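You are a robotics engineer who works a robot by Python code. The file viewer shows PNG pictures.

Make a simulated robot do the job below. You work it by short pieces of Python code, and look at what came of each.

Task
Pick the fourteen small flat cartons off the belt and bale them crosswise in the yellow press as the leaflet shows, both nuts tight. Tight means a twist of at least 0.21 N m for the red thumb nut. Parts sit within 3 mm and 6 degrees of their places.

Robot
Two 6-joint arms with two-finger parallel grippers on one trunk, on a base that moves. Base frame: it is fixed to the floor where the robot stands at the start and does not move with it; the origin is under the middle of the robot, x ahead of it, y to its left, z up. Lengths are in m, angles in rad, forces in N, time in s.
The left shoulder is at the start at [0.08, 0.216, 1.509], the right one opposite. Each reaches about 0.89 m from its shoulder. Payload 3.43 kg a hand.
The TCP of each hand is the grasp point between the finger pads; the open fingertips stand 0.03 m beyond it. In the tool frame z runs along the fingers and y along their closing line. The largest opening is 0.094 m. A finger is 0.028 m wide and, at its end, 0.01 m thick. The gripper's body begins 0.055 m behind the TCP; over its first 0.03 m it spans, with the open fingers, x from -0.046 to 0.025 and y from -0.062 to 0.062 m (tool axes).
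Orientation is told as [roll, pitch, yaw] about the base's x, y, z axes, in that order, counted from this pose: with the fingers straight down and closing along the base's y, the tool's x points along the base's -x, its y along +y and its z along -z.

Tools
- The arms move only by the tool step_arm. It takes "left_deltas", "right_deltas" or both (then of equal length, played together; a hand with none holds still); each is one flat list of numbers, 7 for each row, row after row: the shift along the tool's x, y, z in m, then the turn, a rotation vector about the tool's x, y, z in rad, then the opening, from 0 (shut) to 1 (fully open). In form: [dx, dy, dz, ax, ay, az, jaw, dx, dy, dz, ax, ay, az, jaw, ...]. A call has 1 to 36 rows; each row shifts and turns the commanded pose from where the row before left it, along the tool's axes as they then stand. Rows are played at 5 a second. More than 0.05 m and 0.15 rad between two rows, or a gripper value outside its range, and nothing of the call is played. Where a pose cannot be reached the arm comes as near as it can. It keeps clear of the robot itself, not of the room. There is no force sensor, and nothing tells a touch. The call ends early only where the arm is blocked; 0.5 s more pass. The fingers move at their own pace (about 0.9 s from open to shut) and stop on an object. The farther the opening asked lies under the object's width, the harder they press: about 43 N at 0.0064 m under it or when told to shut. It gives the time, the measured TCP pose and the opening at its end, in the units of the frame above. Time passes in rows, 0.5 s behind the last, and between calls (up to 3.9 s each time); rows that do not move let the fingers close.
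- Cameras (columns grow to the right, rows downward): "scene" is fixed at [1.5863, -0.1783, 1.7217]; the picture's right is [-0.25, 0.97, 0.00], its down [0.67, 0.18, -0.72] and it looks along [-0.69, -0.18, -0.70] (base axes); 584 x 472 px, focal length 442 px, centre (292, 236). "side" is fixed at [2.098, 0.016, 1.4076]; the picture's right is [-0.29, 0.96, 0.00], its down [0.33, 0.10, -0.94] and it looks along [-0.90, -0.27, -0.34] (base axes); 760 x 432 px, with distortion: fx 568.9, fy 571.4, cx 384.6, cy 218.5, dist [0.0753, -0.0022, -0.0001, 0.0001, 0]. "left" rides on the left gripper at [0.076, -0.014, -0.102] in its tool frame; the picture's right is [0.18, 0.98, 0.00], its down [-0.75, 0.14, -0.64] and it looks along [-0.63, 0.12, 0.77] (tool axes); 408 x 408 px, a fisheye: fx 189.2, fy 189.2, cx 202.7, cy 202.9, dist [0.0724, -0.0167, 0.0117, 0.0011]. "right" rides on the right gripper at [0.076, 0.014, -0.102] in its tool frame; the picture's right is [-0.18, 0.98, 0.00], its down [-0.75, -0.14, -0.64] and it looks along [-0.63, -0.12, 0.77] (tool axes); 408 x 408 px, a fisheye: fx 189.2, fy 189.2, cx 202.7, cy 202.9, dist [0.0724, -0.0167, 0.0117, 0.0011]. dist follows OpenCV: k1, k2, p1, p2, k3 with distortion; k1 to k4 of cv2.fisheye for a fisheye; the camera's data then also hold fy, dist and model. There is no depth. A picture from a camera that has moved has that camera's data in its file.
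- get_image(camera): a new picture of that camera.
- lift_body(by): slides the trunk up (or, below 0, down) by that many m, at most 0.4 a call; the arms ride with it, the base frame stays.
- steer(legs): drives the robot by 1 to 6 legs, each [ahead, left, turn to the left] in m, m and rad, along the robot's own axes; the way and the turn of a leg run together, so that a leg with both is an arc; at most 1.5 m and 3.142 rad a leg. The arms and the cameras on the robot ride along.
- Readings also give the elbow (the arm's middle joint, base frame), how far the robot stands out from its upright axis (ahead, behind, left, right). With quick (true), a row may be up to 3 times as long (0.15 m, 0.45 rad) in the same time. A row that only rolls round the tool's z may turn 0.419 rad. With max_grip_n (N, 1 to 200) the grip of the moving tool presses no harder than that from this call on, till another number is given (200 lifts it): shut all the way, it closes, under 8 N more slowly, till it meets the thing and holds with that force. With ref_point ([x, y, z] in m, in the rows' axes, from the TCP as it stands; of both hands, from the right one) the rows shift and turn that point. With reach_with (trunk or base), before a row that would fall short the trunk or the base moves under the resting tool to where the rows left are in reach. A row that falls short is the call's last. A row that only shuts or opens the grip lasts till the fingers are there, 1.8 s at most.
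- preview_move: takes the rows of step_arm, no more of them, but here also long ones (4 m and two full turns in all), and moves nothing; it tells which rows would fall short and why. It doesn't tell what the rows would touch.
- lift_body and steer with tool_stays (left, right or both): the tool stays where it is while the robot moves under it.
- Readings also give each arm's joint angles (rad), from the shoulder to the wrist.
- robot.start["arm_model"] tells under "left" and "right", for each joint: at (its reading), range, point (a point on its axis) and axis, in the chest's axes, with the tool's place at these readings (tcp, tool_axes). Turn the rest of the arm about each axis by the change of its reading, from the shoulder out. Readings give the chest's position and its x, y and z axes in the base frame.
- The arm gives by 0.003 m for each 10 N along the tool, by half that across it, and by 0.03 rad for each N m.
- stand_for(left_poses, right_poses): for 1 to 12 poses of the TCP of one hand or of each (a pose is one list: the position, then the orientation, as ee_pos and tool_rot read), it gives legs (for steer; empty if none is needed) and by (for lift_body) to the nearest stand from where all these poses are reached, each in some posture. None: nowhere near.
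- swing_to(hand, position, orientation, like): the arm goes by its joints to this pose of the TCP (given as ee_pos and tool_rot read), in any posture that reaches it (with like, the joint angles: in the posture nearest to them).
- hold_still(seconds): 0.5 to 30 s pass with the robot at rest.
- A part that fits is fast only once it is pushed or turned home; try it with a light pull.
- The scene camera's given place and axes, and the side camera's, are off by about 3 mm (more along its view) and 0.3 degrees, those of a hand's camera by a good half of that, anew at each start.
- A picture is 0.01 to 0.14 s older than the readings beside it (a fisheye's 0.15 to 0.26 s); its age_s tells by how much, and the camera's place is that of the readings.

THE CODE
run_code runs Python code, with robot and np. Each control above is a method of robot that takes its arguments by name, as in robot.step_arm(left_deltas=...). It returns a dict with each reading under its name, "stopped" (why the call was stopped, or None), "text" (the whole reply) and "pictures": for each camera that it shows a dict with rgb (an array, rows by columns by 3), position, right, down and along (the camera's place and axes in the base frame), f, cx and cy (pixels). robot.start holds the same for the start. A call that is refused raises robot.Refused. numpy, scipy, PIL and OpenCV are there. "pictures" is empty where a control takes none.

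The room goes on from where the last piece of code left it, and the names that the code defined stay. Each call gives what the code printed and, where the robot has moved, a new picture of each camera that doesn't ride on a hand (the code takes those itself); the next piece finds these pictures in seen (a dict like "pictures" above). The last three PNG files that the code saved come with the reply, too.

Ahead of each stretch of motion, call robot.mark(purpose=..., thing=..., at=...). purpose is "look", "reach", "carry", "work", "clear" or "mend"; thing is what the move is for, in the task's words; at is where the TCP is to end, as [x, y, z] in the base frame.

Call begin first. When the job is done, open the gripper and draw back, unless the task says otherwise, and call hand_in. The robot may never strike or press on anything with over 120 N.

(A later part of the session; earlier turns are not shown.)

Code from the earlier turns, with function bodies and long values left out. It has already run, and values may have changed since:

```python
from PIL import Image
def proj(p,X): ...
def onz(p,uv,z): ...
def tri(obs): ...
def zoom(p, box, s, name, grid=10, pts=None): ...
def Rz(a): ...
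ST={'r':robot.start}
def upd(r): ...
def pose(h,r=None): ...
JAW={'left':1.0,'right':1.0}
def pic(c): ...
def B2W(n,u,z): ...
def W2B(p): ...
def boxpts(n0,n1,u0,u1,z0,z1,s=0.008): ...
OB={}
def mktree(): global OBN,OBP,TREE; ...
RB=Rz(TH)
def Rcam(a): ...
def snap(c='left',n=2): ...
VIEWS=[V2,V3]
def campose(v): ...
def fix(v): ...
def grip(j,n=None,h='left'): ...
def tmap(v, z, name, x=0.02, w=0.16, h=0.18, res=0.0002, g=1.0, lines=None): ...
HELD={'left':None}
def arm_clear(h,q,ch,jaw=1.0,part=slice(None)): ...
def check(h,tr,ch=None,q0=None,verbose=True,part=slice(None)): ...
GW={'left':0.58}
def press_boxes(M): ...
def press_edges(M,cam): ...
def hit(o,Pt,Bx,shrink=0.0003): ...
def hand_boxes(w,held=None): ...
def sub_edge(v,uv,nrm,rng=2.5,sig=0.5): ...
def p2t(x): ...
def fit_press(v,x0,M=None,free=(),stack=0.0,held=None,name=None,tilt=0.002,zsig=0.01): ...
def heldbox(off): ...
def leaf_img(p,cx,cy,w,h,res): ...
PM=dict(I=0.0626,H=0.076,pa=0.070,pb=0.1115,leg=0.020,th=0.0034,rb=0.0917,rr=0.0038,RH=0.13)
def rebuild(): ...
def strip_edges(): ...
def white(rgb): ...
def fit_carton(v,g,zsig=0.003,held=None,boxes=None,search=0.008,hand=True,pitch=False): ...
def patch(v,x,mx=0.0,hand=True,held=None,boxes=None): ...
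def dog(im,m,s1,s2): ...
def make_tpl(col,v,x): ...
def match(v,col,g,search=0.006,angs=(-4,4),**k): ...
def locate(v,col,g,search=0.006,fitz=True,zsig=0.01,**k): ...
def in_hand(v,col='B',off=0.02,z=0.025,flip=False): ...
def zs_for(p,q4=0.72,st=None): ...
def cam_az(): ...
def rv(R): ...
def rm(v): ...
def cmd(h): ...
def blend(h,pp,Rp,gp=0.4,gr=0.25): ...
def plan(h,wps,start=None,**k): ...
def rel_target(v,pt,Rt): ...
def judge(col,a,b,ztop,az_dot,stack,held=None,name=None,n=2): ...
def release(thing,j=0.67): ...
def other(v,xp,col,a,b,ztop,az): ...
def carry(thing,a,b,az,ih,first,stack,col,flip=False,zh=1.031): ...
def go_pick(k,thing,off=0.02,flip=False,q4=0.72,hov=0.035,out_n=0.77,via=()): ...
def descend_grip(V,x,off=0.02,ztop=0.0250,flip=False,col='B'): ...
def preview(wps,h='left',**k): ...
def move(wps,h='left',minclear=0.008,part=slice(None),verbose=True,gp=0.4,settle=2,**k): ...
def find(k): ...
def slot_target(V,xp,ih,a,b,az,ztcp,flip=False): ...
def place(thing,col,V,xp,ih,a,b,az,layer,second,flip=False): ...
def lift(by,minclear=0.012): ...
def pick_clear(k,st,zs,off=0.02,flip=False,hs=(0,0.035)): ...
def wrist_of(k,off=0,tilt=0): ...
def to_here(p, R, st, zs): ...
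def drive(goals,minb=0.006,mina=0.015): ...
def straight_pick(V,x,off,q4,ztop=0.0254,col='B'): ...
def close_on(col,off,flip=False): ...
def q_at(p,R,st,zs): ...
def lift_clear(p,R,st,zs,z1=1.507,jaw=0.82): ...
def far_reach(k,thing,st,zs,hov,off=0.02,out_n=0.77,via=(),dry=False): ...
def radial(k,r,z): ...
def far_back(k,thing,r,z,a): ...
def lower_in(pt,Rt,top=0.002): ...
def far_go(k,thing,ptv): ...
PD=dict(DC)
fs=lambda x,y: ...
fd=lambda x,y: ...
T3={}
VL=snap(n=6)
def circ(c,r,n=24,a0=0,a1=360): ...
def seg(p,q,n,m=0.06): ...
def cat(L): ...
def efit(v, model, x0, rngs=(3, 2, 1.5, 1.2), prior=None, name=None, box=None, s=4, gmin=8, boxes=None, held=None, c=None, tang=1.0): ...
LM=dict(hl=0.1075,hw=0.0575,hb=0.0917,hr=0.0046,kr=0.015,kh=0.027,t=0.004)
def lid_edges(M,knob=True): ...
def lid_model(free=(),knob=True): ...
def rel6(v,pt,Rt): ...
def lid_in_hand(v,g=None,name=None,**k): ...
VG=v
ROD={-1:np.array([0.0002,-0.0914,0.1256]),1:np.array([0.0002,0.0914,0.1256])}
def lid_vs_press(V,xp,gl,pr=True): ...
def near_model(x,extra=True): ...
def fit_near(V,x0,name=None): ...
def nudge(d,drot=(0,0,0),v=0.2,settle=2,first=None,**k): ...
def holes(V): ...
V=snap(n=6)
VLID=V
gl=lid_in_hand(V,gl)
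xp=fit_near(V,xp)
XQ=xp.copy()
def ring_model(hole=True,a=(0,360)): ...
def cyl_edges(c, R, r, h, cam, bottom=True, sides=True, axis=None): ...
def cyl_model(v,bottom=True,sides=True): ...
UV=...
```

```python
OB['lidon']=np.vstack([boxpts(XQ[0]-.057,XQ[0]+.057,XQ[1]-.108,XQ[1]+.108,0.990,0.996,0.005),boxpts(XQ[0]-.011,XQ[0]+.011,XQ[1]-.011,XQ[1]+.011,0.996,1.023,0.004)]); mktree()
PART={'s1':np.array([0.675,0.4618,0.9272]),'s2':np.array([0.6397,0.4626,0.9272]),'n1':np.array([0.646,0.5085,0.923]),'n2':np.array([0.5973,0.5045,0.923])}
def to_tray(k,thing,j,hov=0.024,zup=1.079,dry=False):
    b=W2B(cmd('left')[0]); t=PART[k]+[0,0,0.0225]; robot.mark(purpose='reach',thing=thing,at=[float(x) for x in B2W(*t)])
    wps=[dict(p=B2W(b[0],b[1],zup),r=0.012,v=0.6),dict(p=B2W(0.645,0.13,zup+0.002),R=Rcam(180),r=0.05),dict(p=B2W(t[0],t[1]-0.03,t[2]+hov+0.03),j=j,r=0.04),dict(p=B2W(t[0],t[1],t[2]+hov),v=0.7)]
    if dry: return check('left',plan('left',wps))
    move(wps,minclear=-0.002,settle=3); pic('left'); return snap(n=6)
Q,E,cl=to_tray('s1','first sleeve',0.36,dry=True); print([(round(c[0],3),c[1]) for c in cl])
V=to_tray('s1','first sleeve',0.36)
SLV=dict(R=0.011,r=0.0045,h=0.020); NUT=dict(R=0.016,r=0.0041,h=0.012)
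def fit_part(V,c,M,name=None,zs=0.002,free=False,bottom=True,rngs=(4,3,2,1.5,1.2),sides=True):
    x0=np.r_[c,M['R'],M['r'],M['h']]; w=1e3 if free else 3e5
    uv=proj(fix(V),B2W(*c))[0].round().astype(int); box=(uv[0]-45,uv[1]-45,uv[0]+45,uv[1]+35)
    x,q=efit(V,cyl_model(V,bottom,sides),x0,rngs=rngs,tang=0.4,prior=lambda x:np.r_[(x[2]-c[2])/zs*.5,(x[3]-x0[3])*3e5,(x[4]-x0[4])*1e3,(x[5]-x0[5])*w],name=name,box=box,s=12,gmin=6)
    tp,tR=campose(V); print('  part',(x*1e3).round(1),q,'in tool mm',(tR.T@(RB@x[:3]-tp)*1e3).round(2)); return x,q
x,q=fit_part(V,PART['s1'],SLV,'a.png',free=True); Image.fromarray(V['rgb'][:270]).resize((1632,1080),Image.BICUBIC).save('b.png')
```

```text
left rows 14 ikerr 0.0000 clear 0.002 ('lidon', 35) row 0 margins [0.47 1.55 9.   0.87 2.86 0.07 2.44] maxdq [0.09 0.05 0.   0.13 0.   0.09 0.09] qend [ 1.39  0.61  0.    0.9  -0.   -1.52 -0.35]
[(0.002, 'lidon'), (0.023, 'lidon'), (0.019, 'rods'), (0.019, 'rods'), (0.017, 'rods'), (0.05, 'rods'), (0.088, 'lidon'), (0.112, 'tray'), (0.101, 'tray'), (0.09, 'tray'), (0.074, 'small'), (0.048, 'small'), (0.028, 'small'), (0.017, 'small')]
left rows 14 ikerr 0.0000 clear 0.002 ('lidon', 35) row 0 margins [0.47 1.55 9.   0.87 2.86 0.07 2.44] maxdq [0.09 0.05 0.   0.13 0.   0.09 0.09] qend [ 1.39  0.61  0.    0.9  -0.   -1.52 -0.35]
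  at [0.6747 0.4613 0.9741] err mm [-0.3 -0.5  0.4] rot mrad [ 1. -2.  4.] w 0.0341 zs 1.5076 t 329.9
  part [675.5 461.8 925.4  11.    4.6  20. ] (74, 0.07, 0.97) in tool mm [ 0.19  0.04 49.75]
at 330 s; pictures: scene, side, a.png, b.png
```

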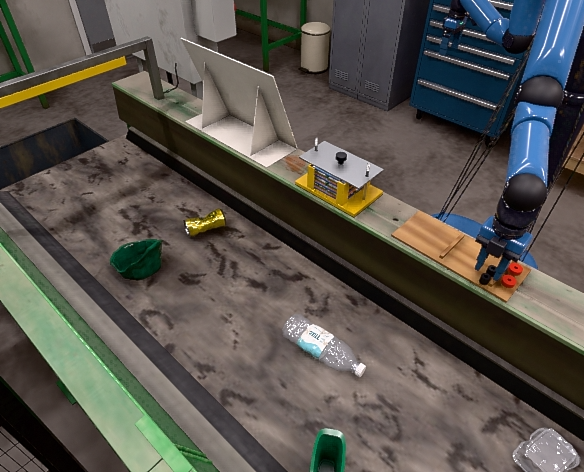

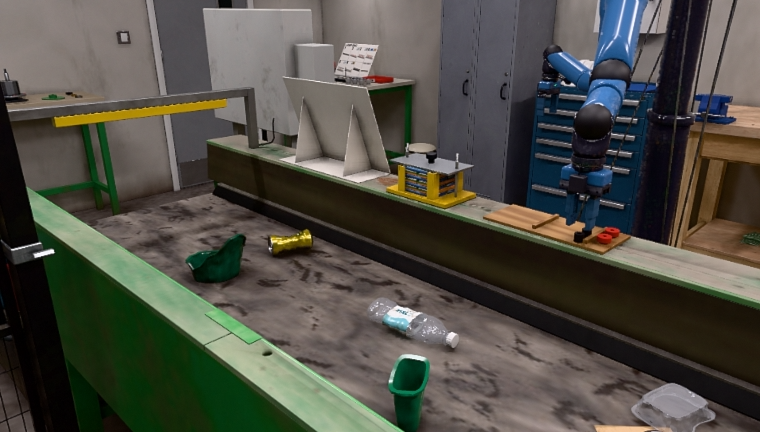

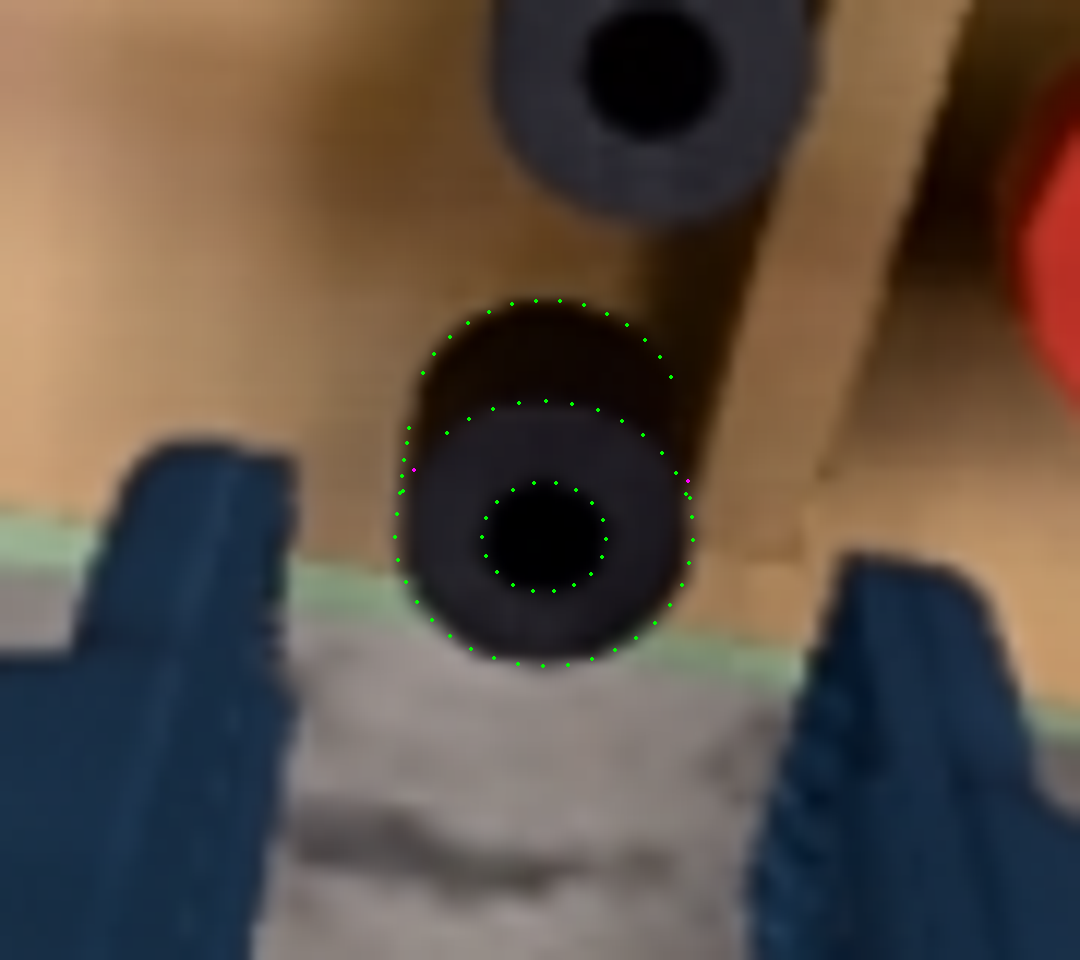

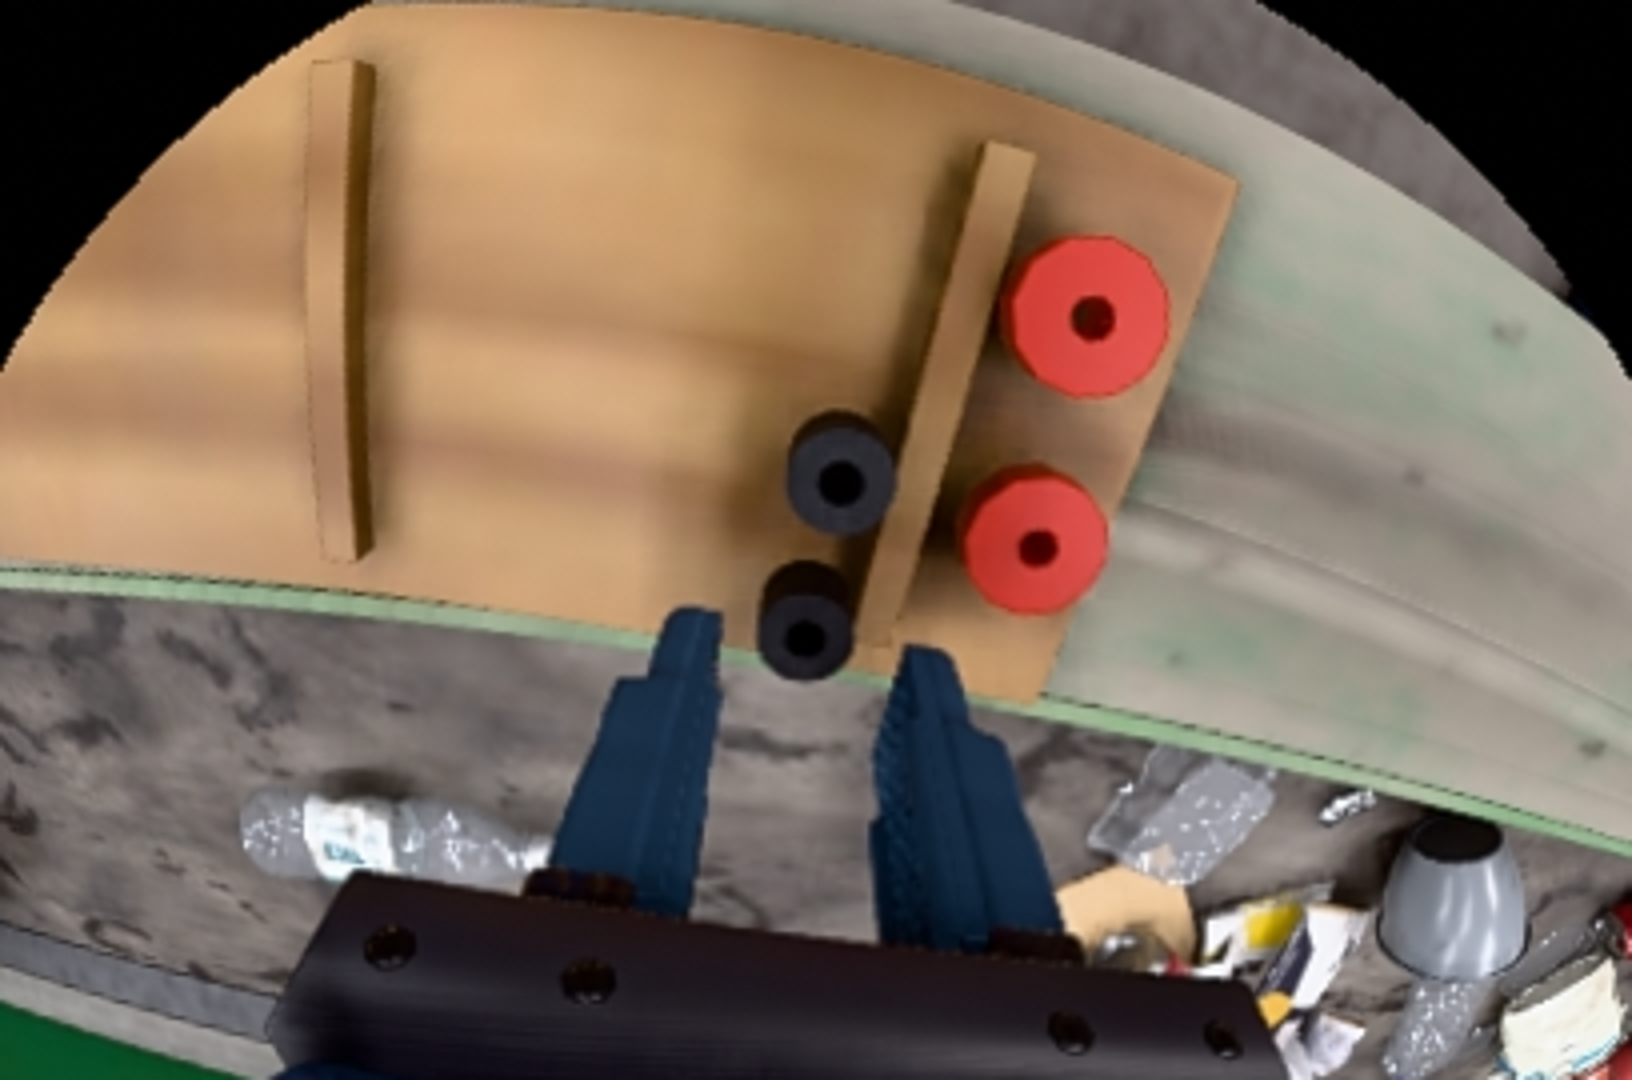

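```python
VS1=V; f4=lambda x,y:(x/4-.5,y/4-.5)
U3={'s1':f4(805,638),'s2':f4(841,482),'n1':f4(1038,548),'n2':f4(1093,318)}
for k in U3:
    X,e=tri([(fix(VL),UV[k][0]),(fix(VG),UV[k][1]),(fix(V),U3[k])]); print(k,W2B(X),e)
# rib top corners at its near end, tray corner
for nm,a,b,c in (('rib-u',(1191/5+90-.5,320/5+50-.5),f4(1403,534),f4(987,141)),('rib+u',(1237/5+90-.5,335/5+50-.5),f4(1439,553),f4(1036,154)),('tray',(1352/5+90-.5,329/5+50-.5),f4(1527,537),f4(1241,182))):
    X,e=tri([(fix(VL),a),(fix(VG),b),(fix(V),c)]); print(nm,W2B(X),e)
for k in('s2','n1','n2'):
    fit_part(V,PART[k]-[0,0,.0015],SLV if k[0]=='s' else NUT,bottom=k!='n2',sides=False)
tmap(V,0.0497+0.011,'a.png',x=0.03,w=0.14,h=0.12,res=0.00012)
```

```text
s1 [0.6747 0.4615 0.9276] [0.63, 0.72, 0.58]
s2 [0.6389 0.4622 0.9281] [0.64, 0.6, 0.42]
n1 [0.6445 0.5061 0.9252] [0.63, 0.63, 0.58]
n2 [0.5962 0.5017 0.9259] [0.65, 0.68, 0.45]
rib-u [0.5685 0.476  0.9106] [0.8, 0.26, 1.41]
rib+u [0.5686 0.4848 0.9171] [0.52, 0.66, 0.35]
tray [0.5567 0.5302 0.9072] [0.3, 0.57, 0.48]
  part [639.2 462.3 926.6  11.    4.6  20. ] (66, 0.08, 0.98) in tool mm [36.51  0.69 48.41]
  part [645.3 507.4 921.8  16.    4.3  12. ] (67, 0.12, 0.99) in tool mm [30.25 45.79 53.33]
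  part [595.9 503.2 921.7  16.    4.5  12. ] (54, 0.14, 1.0) in tool mm [79.68 41.78 53.28]
at 330 s; pictures: a.png
```

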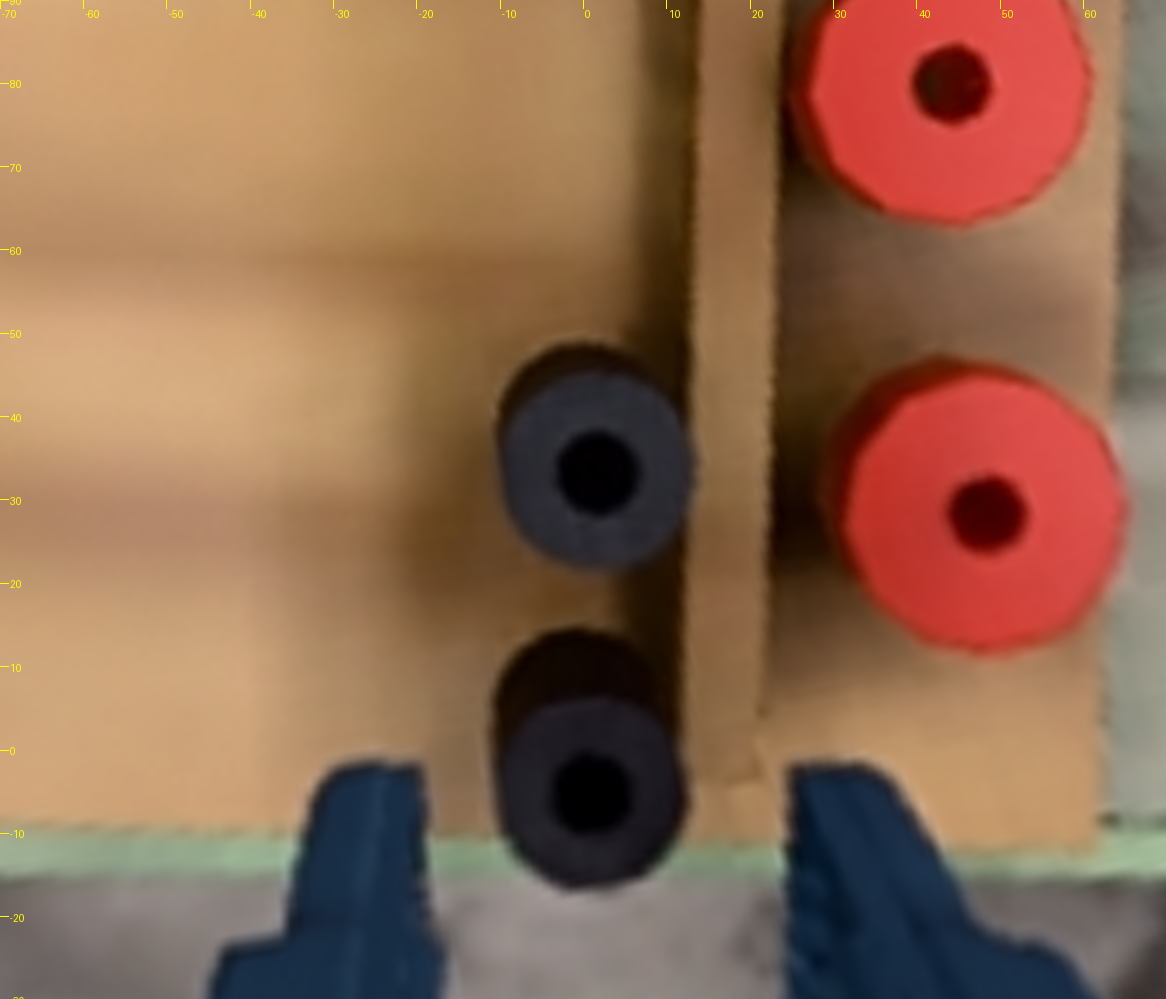

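```python
def pick_part(V,c,M,dtop=0.0238,jaw=None,n=20,az=180):
    pt,Rt=rel6(V,RB@(np.array(c)+[0,0,dtop]),Rcam(az)); Rt=rm(0.5*rv(Rt@Rcam(az).T))@Rcam(az)
    move([dict(p=pt,R=Rt,j=jaw or JAW['left'],v=0.3)],minclear=-0.02,verbose=False,settle=0,gp=0.2)
    grip(0,n); w=ST['r']['left_gripper_width']; assert abs(w-2*M['R'])<0.004,w; GW['left']=w/0.094
def part_in_hand(V,M,g=None,name=None,zs=0.002,bottom=True):
    tp,tR=campose(V); g=np.array([0,0,0.0238]) if g is None else g
    x,q=fit_part(V,W2B(tp+tR@g),M,name,zs=zs,rngs=(3,2,1.5,1.2),bottom=bottom,free=True); return tR.T@(RB@x[:3]-tp)
x,q=fit_part(V,[0.6752,0.4618,0.9267],SLV,zs=0.0002)
pick_part(V,x[:3],SLV,jaw=0.33)
V=snap(n=6); gs=part_in_hand(V,SLV,name='a.png')
```

```text
part [675.  461.7 926.6  11.    4.5  20. ] (74, 0.11, 0.97) in tool mm [ 0.76 -0.02 48.52]
  at [0.6749 0.4617 0.95  ] err mm [0.7 0.  0.9] rot mrad [-0. -2. -2.] w 0.0309 zs 1.5076 t 331.3
  grip 0.0207 [0.6751 0.462  0.9501] None t 333.1
  part [675.8 462.5 926.   11.    4.6  20.1] (47, 0.08, 1.0) in tool mm [-1.09 -0.16 24.35]
at 333 s; pictures: scene, side, a.png
```

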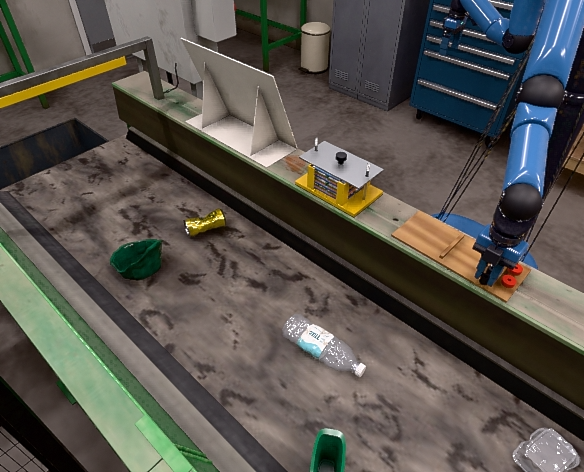

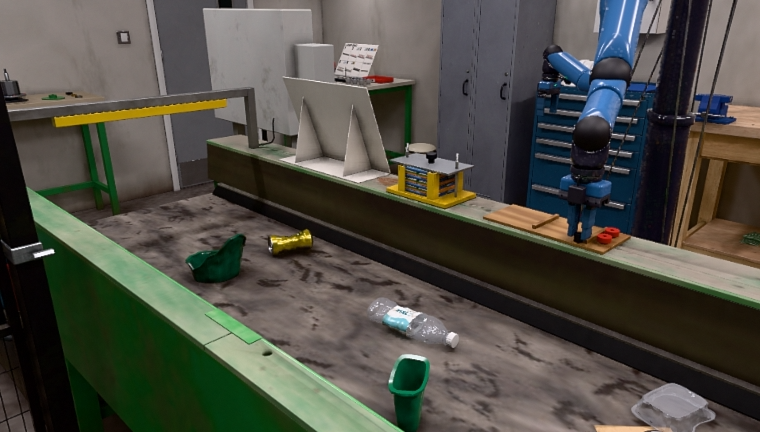

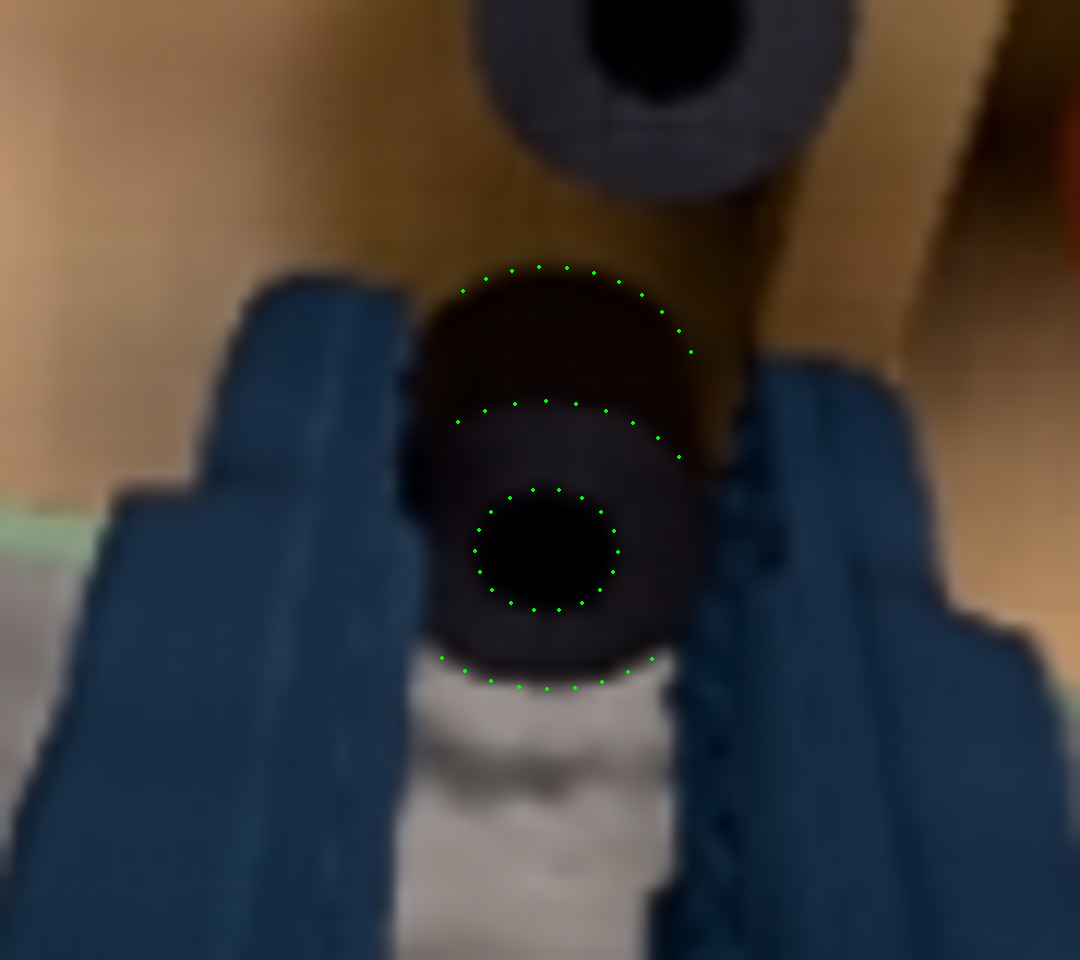

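```python
def to_rod(sg,thing,g,hpart,gap=0.005,az=180,zend=1.04,via=None):
    t=XQ[:3]+ROD[sg]; R=Rcam(az); tip=np.array([g[0],g[1],g[2]+hpart]); pt=RB@(t+[0,0,gap])-R@tip
    robot.mark(purpose='carry',thing=thing,at=[float(x) for x in B2W(t[0],t[1],zend)])
    p0,R0=cmd('left'); b=W2B(pt)
    wps=[dict(p=p0+[0,0,0.035],r=0.02,v=0.6)]
    wps+=[dict(p=B2W(0.66,0.17,b[2]+0.004),R=Rcam(0.5*(az+180)),r=0.06)] if sg==-1 else [dict(p=B2W(0.645,0.15,b[2]+0.002),R=R,r=0.04)]
    wps+=[dict(p=pt+B2W(0.002,0.025,0.002),R=R,r=0.012),dict(p=pt,v=0.35)]
    move(wps,minclear=-0.008,settle=3); pic('left'); return snap(n=6)
# lid and rod tops as one body, from the picture taken when the lid was let go
LZ=0.0833; LO=[-0.0003,0.0003,-0.0016]
def top_edges(cam,rodtop=(-1,1),rods=(-1,1),rodz=(0.088,0.122)):
    P_,D=lid_edges(LM,knob=False); P_,D=P_[:128],D[:128]; Rl=Rz(LO[2]); L=[(P_@Rl.T+[LO[0],LO[1],LZ],D@Rl.T)]
    pa,pb=PM['pa'],PM['pb']; L+=[seg((-pa,-pb,0),(-pa,pb,0),30,.02),seg((pa,-pb,0),(pa,pb,0),30,.02)]+[seg((-pa,s*pb,0),(pa,s*pb,0),24,.02) for s in(-1,1)]
    for s in rodtop: L+=[circ(ROD[s],0.0029,20)]
    for s in rods:
        d=ROD[s][:2]-cam[:2]; nr=np.array([-d[1],d[0]])/np.linalg.norm(d)
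        for e in(-1,1):
            q=ROD[s][:2]+e*0.0039*nr; L.append(seg(tuple(q)+(rodz[0],),tuple(q)+(rodz[1],),12))
    return cat(L)
EXTRA=[]
def top_boxes():
    return np.concatenate([press_boxes(PM),[[[-.0605,-.0605,0],[.0605,.0605,.077]],[[-.0565,-.1068,.0775],[.0565,.1068,LZ]],[[-.018,-.018,LZ+.012],[.018,.018,LZ+.029]],[[-.009,-.009,LZ],[.009,.009,LZ+.02]]]+EXTRA])
def fit_top(V,x0,held=None,name=None,rngs=(3,2,1.5,1.2,1.2),tilt=0.003,**k):
    cpos=fix(V)['position']
    def m(x):
        R,o=p2t(x); P_,D=top_edges((cpos-o)@R,**k); return P_@R.T+o,D@R.T
    def bx(x,W,c):
        R,o=p2t(x); return hit((c-o)@R,(W-o)@R,top_boxes())
    x,q=efit(V,m,x0,rngs=rngs,prior=lambda x:np.r_[np.repeat(x[3:5]/tilt*.3,5),np.repeat((x[2]-0.9128)/0.004*.3,5)],held=held,boxes=bx,name=name,tang=0.5); print('  top',x,q); return x
xt=fit_top(VLID,XQ); R,o=p2t(xt)
for sg in(-1,1):
    m=lambda x:(lambda P_,D:(P_@R.T+o,D@R.T))(*circ((x[0],x[1],0.1256),x[2],24))
    print(sg,efit(VLID,m,[0,sg*0.0914,0.003],rngs=(1.5,1,1),tang=0.3,prior=lambda x:[(x[2]-0.0029)*3e3],gmin=10))
HELD['left']=(np.array([[gs[0],gs[1],gs[2]+0.01]]),np.array([0.010]))
V=to_rod(-1,'first sleeve',gs,0.020,zend=1.04)
def pbox(g,M,h=None): return [[g[0]-M['R']-.001,g[1]-M['R']-.001,g[2]-.001],[g[0]+M['R']+.001,g[1]+M['R']+.001,g[2]+(h or M['h'])+.001]]
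def part_vs_rod(V,xt,g,h,sg):
    tp,tR=campose(V); R,o=p2t(xt); d=(tp+tR@(g+[0,0,h])-o)@R-ROD[sg]; ax=R.T@tR[:,2]; print('  bottom-rod mm',(d*1e3).round(2),'axis lean mrad',(ax[:2]*1e3).round(1)); return d,ax
gs=part_in_hand(V,SLV,gs,name='b.png'); xt=fit_top(V,XQ,held=pbox(gs,SLV),name='a.png',rodtop=(1,)); d,ax=part_vs_rod(V,xt,gs,0.02,-1)
```

```text
top [ 0.6239 -0.02    0.9128 -0.0013 -0.0022  0.0004] (220, 0.16, 0.98)
-1 (array([-0.0002, -0.0911,  0.003 ]), (24, 0.08, 1.0))
1 (array([0.    , 0.0915, 0.0029]), (24, 0.07, 1.0))
left rows 16 ikerr 0.0001 clear -0.008 ('small', 36) row 0 margins [0.47 1.36 9.   0.83 2.86 0.05 2.31] maxdq [0.09 0.07 0.   0.16 0.   0.12 0.09] qend [ 0.36  0.81  0.    0.91  0.   -1.72  0.69]
  at [ 0.6242 -0.1108  1.0874] err mm [ 1.3  0.4 -0.4] rot mrad [2. 1. 3.] w 0.0207 zs 1.5068 t 337.0
  part [ 624.6 -110.5 1060.5   11.     4.6   20.1] (46, 0.08, 1.0) in tool mm [-1.44 -0.17 24.78]
  top [ 0.6235 -0.0208  0.9124  0.0019 -0.0028 -0.0034] (200, 0.15, 0.92)
  bottom-rod mm [1.55 2.06 2.7 ] axis lean mrad [-2.6  1.8]
at 337 s; pictures: scene, side, b.png, a.png
```

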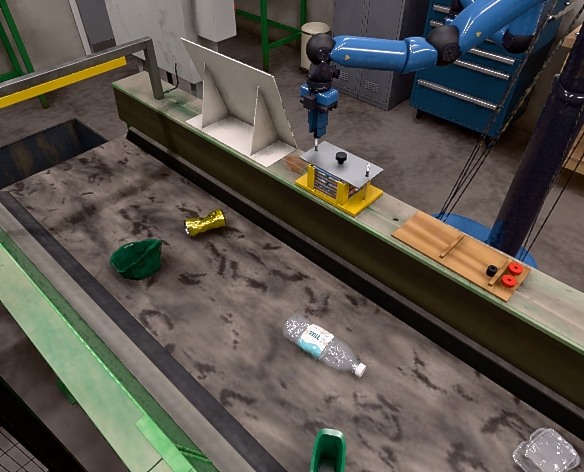

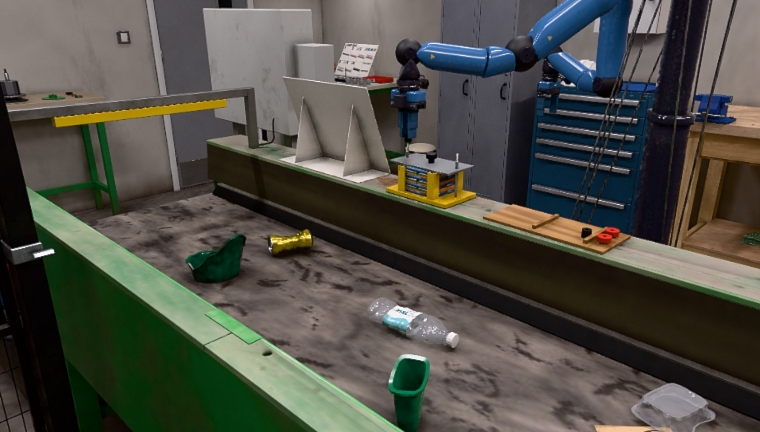

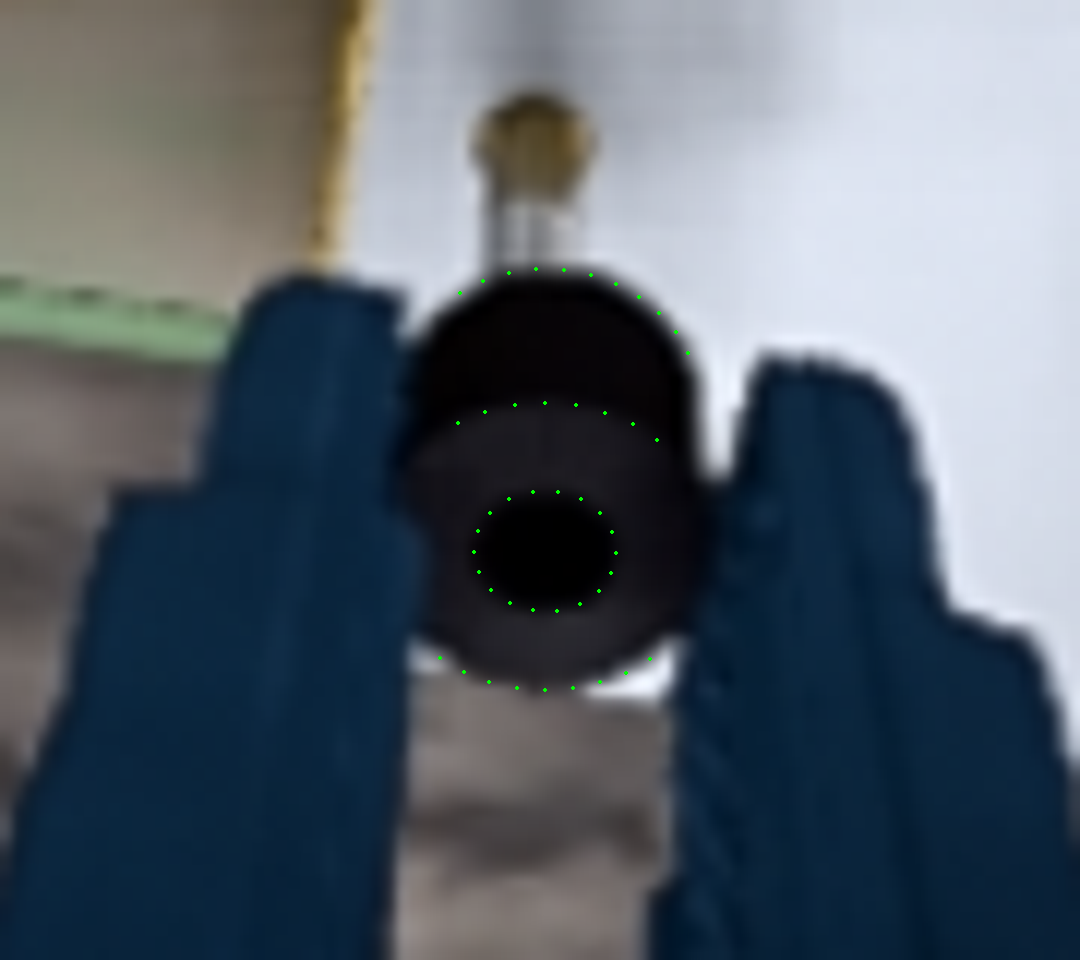

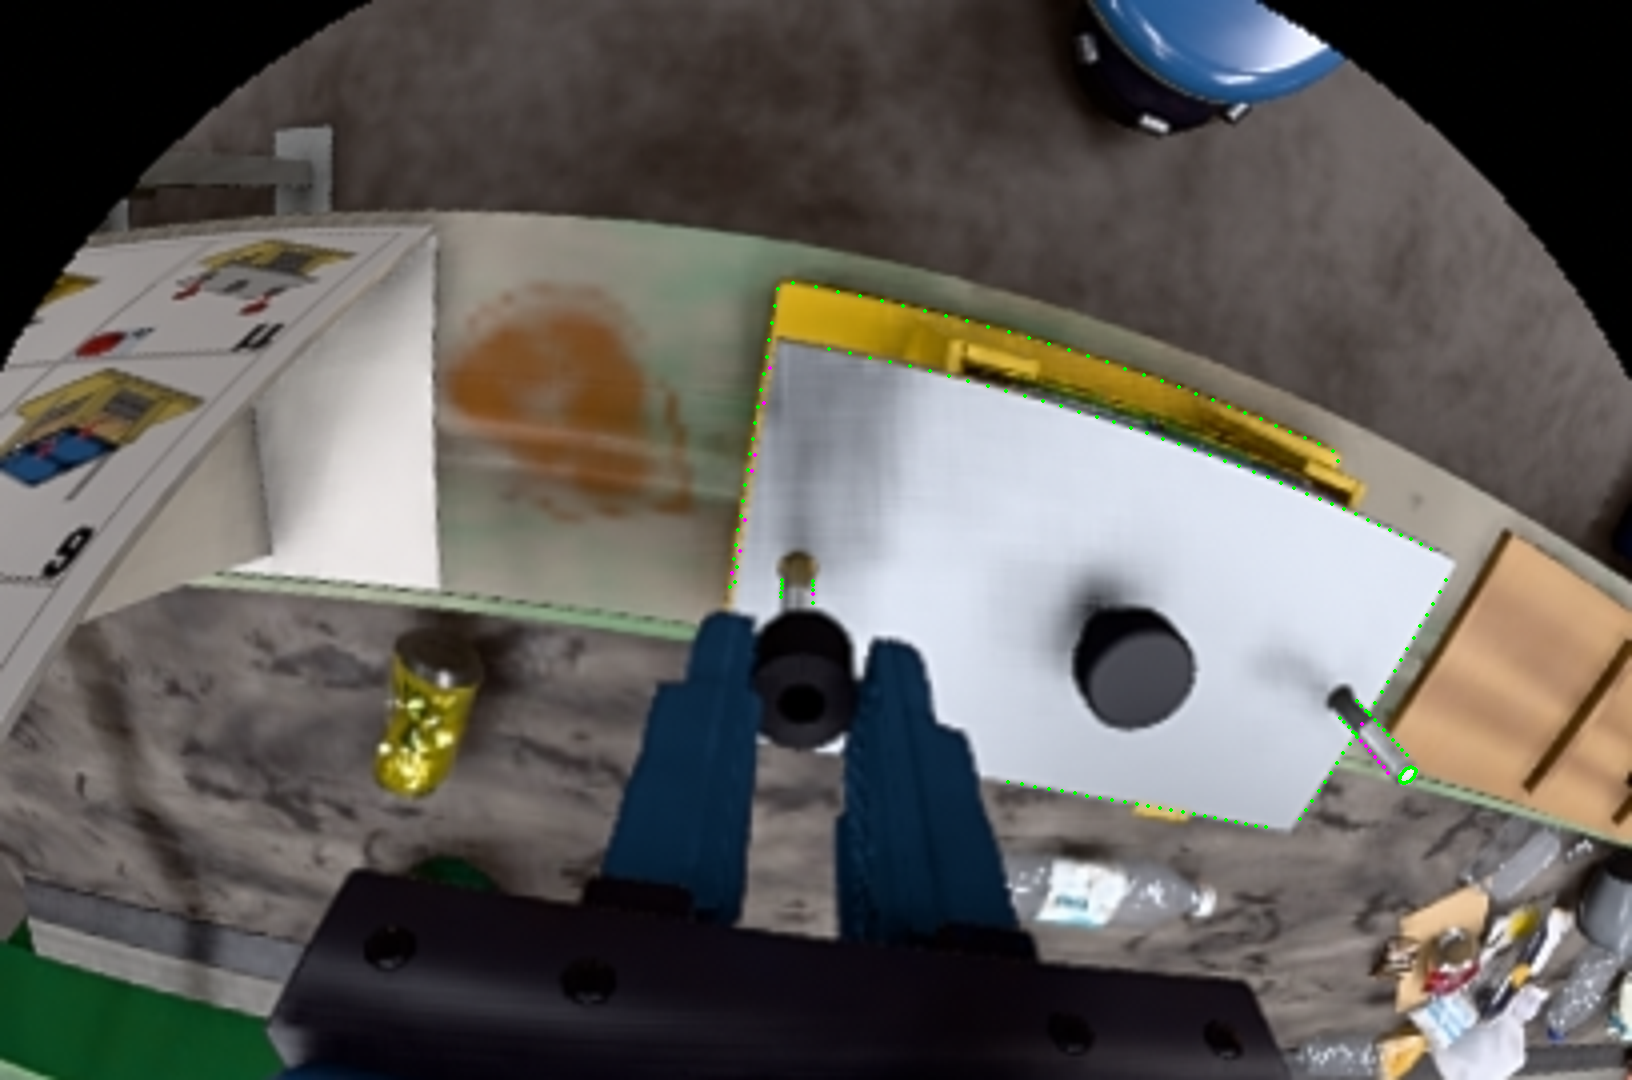

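```python
ROD={-1:np.array([-0.0001,-0.09125,0.1256]),1:np.array([0.00005,0.09145,0.1256])}
def top_edges(cam,rodtop=(-1,1),rods=(-1,1),rodz=(0.092,0.122),holes=(-1,1),sides=()):
    P_,D=lid_edges(LM,knob=False); L=[(P_[:128],D[:128])]
    for s in holes:
        a=np.degrees(np.arctan2(cam[1]-s*0.0917,cam[0])); L+=[circ((0,s*0.0917,0),0.0049,14,a-95,a+95)]
    P_,D=cat(L); Rl=Rz(LO[2]); L=[(P_@Rl.T+[LO[0],LO[1],LZ],D@Rl.T)]
    pa,pb=PM['pa'],PM['pb']; L+=[seg((-pa,-pb,0),(-pa,pb,0),30,.02),seg((pa,-pb,0),(pa,pb,0),30,.02)]+[seg((-pa,s*pb,0),(pa,s*pb,0),24,.02) for s in sides]
    for s in rodtop: L+=[circ(ROD[s],0.0029,20)]
    for s in rods:
        d=ROD[s][:2]-cam[:2]; nr=np.array([-d[1],d[0]])/np.linalg.norm(d)
        for e in(-1,1):
            q=ROD[s][:2]+e*0.0039*nr; L.append(seg(tuple(q)+(rodz[0],),tuple(q)+(rodz[1],),12))
    return cat(L)
for tilt in(0.003,0.001):
    xt=fit_top(V,xt,held=pbox(gs,SLV),name='a.png',rodtop=(1,),rods=(),tilt=tilt); d,ax=part_vs_rod(V,xt,gs,0.02,-1)
R,o=p2t(xt); Rl=Rz(LO[2])
m=lambda x:(lambda P_,D:(P_@R.T+o,D@R.T))(*circ((x[0],x[1],LZ),x[2],16,180-100,180+100))
print('hole',efit(V,m,[-0.0004,-0.0914,0.0049],rngs=(1.5,1,1),tang=0.3,prior=lambda x:[(x[2]-0.0049)*3e3],name='b.png',box=(180,125,220,165),s=24))
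# the same rod picture from the grasp: how sure is the sleeve's depth
for w in VIEWS[-2:]:
    for z in (0.0238,0.0248):
        tp,tR=campose(w); fit_part(w,W2B(tp+tR@[-0.001,0,z]),SLV,zs=1e-5,rngs=(1.5,1.2),free=True)
```

```text
top [ 0.6234 -0.0216  0.9129  0.001  -0.0023 -0.0029] (179, 0.17, 0.97)
  bottom-rod mm [1.83 2.59 2.03] axis lean mrad [-2.   2.6]
  top [ 0.6233 -0.0217  0.913   0.0002 -0.0004 -0.0026] (179, 0.18, 0.96)
  bottom-rod mm [1.7  2.54 1.9 ] axis lean mrad [-0.2  3.5]
hole (array([-0.0008, -0.091 ,  0.0049]), (16, 0.14, 1.0))
  part [675.5 462.5 926.6  11.    4.6  20. ] (47, 0.07, 1.0) in tool mm [-0.76 -0.22 23.8 ]
  part [676.1 462.6 925.6  11.    4.7  20.2] (47, 0.08, 1.0) in tool mm [-1.36 -0.11 24.8 ]
  part [ 624.  -110.6 1061.5   11.     4.6   19.9] (46, 0.08, 1.0) in tool mm [-0.87 -0.29 23.8 ]
  part [ 624.6 -110.5 1060.5   11.     4.6   20.1] (46, 0.08, 1.0) in tool mm [-1.45 -0.17 24.8 ]
at 337 s; pictures: a.png, b.png
```

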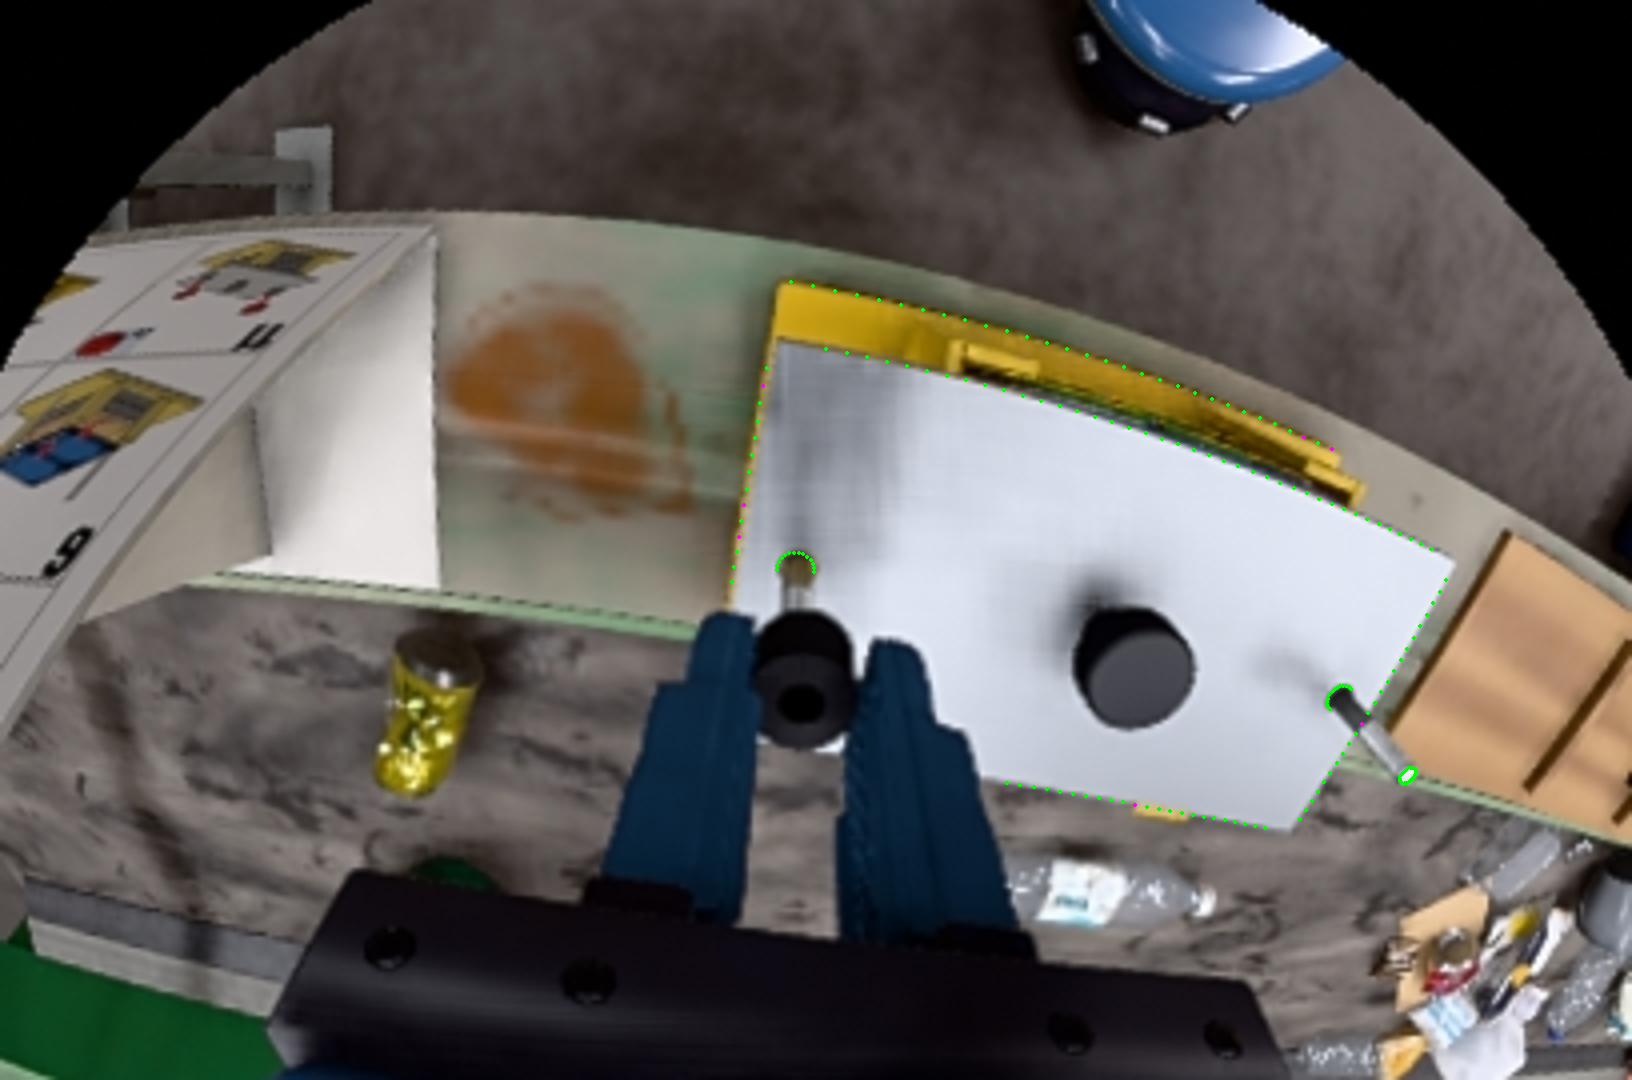

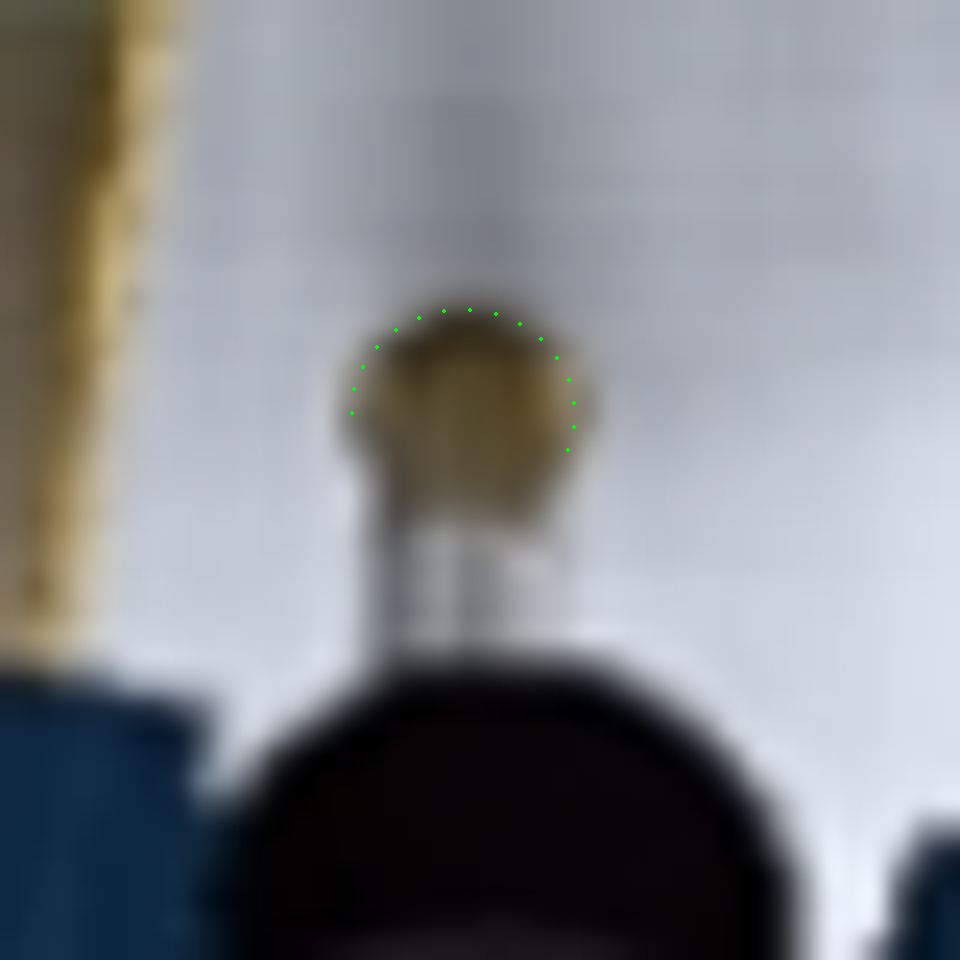

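```python
gs=np.array([-0.00115,-0.0002,0.0243])
nudge((-0.0017,-0.0023,-0.0005),v=0.1)
pic('left'); V=snap(n=6); xt=fit_top(V,xt,held=pbox(gs,SLV),rodtop=(1,),rods=(),tilt=0.002); d,ax=part_vs_rod(V,xt,gs,0.02,-1)
```

```text
at [ 0.6212 -0.1127  1.0835] err mm [-0.5  0.7 -3.6] rot mrad [1. 1. 2.] w 0.0207 zs 1.5068 t 337.9
  top [ 0.6245 -0.0205  0.9134  0.0004 -0.002  -0.0018] (174, 0.13, 0.99)
  bottom-rod mm [-0.5  -0.37  2.63] axis lean mrad [-0.3  3.2]
at 338 s; pictures: scene, side
```

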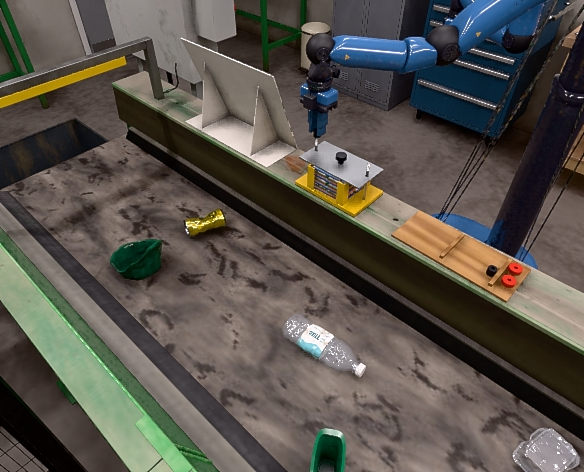

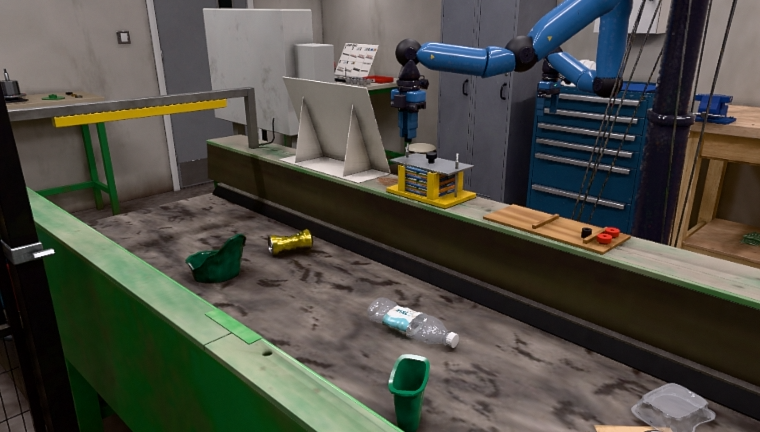

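```python
nudge((0.0002,0.0003,-0.009),v=0.1)
pic('left'); V=snap(n=6); g2=part_in_hand(V,SLV,gs,name='b.png'); xt=fit_top(V,xt,held=pbox(gs,SLV),rodtop=(1,),rods=(),tilt=0.002); d,ax=part_vs_rod(V,xt,gs,0.02,-1)
```

```text
at [ 0.6214 -0.1138  1.0801] err mm [-0.5 -0.7  2. ] rot mrad [-1. -3.  1.] w 0.0207 zs 1.5094 t 339.0
  part [ 623.  -113.1 1054.4   11.     4.6   20. ] (46, 0.08, 1.0) in tool mm [-1.67 -0.14 25.14]
  top [ 0.6235 -0.0215  0.9127  0.0004 -0.001  -0.0018] (178, 0.14, 0.98)
  bottom-rod mm [-0.61 -0.35 -3.02] axis lean mrad [2.2 1.5]
at 339 s; pictures: scene, side, b.png
```

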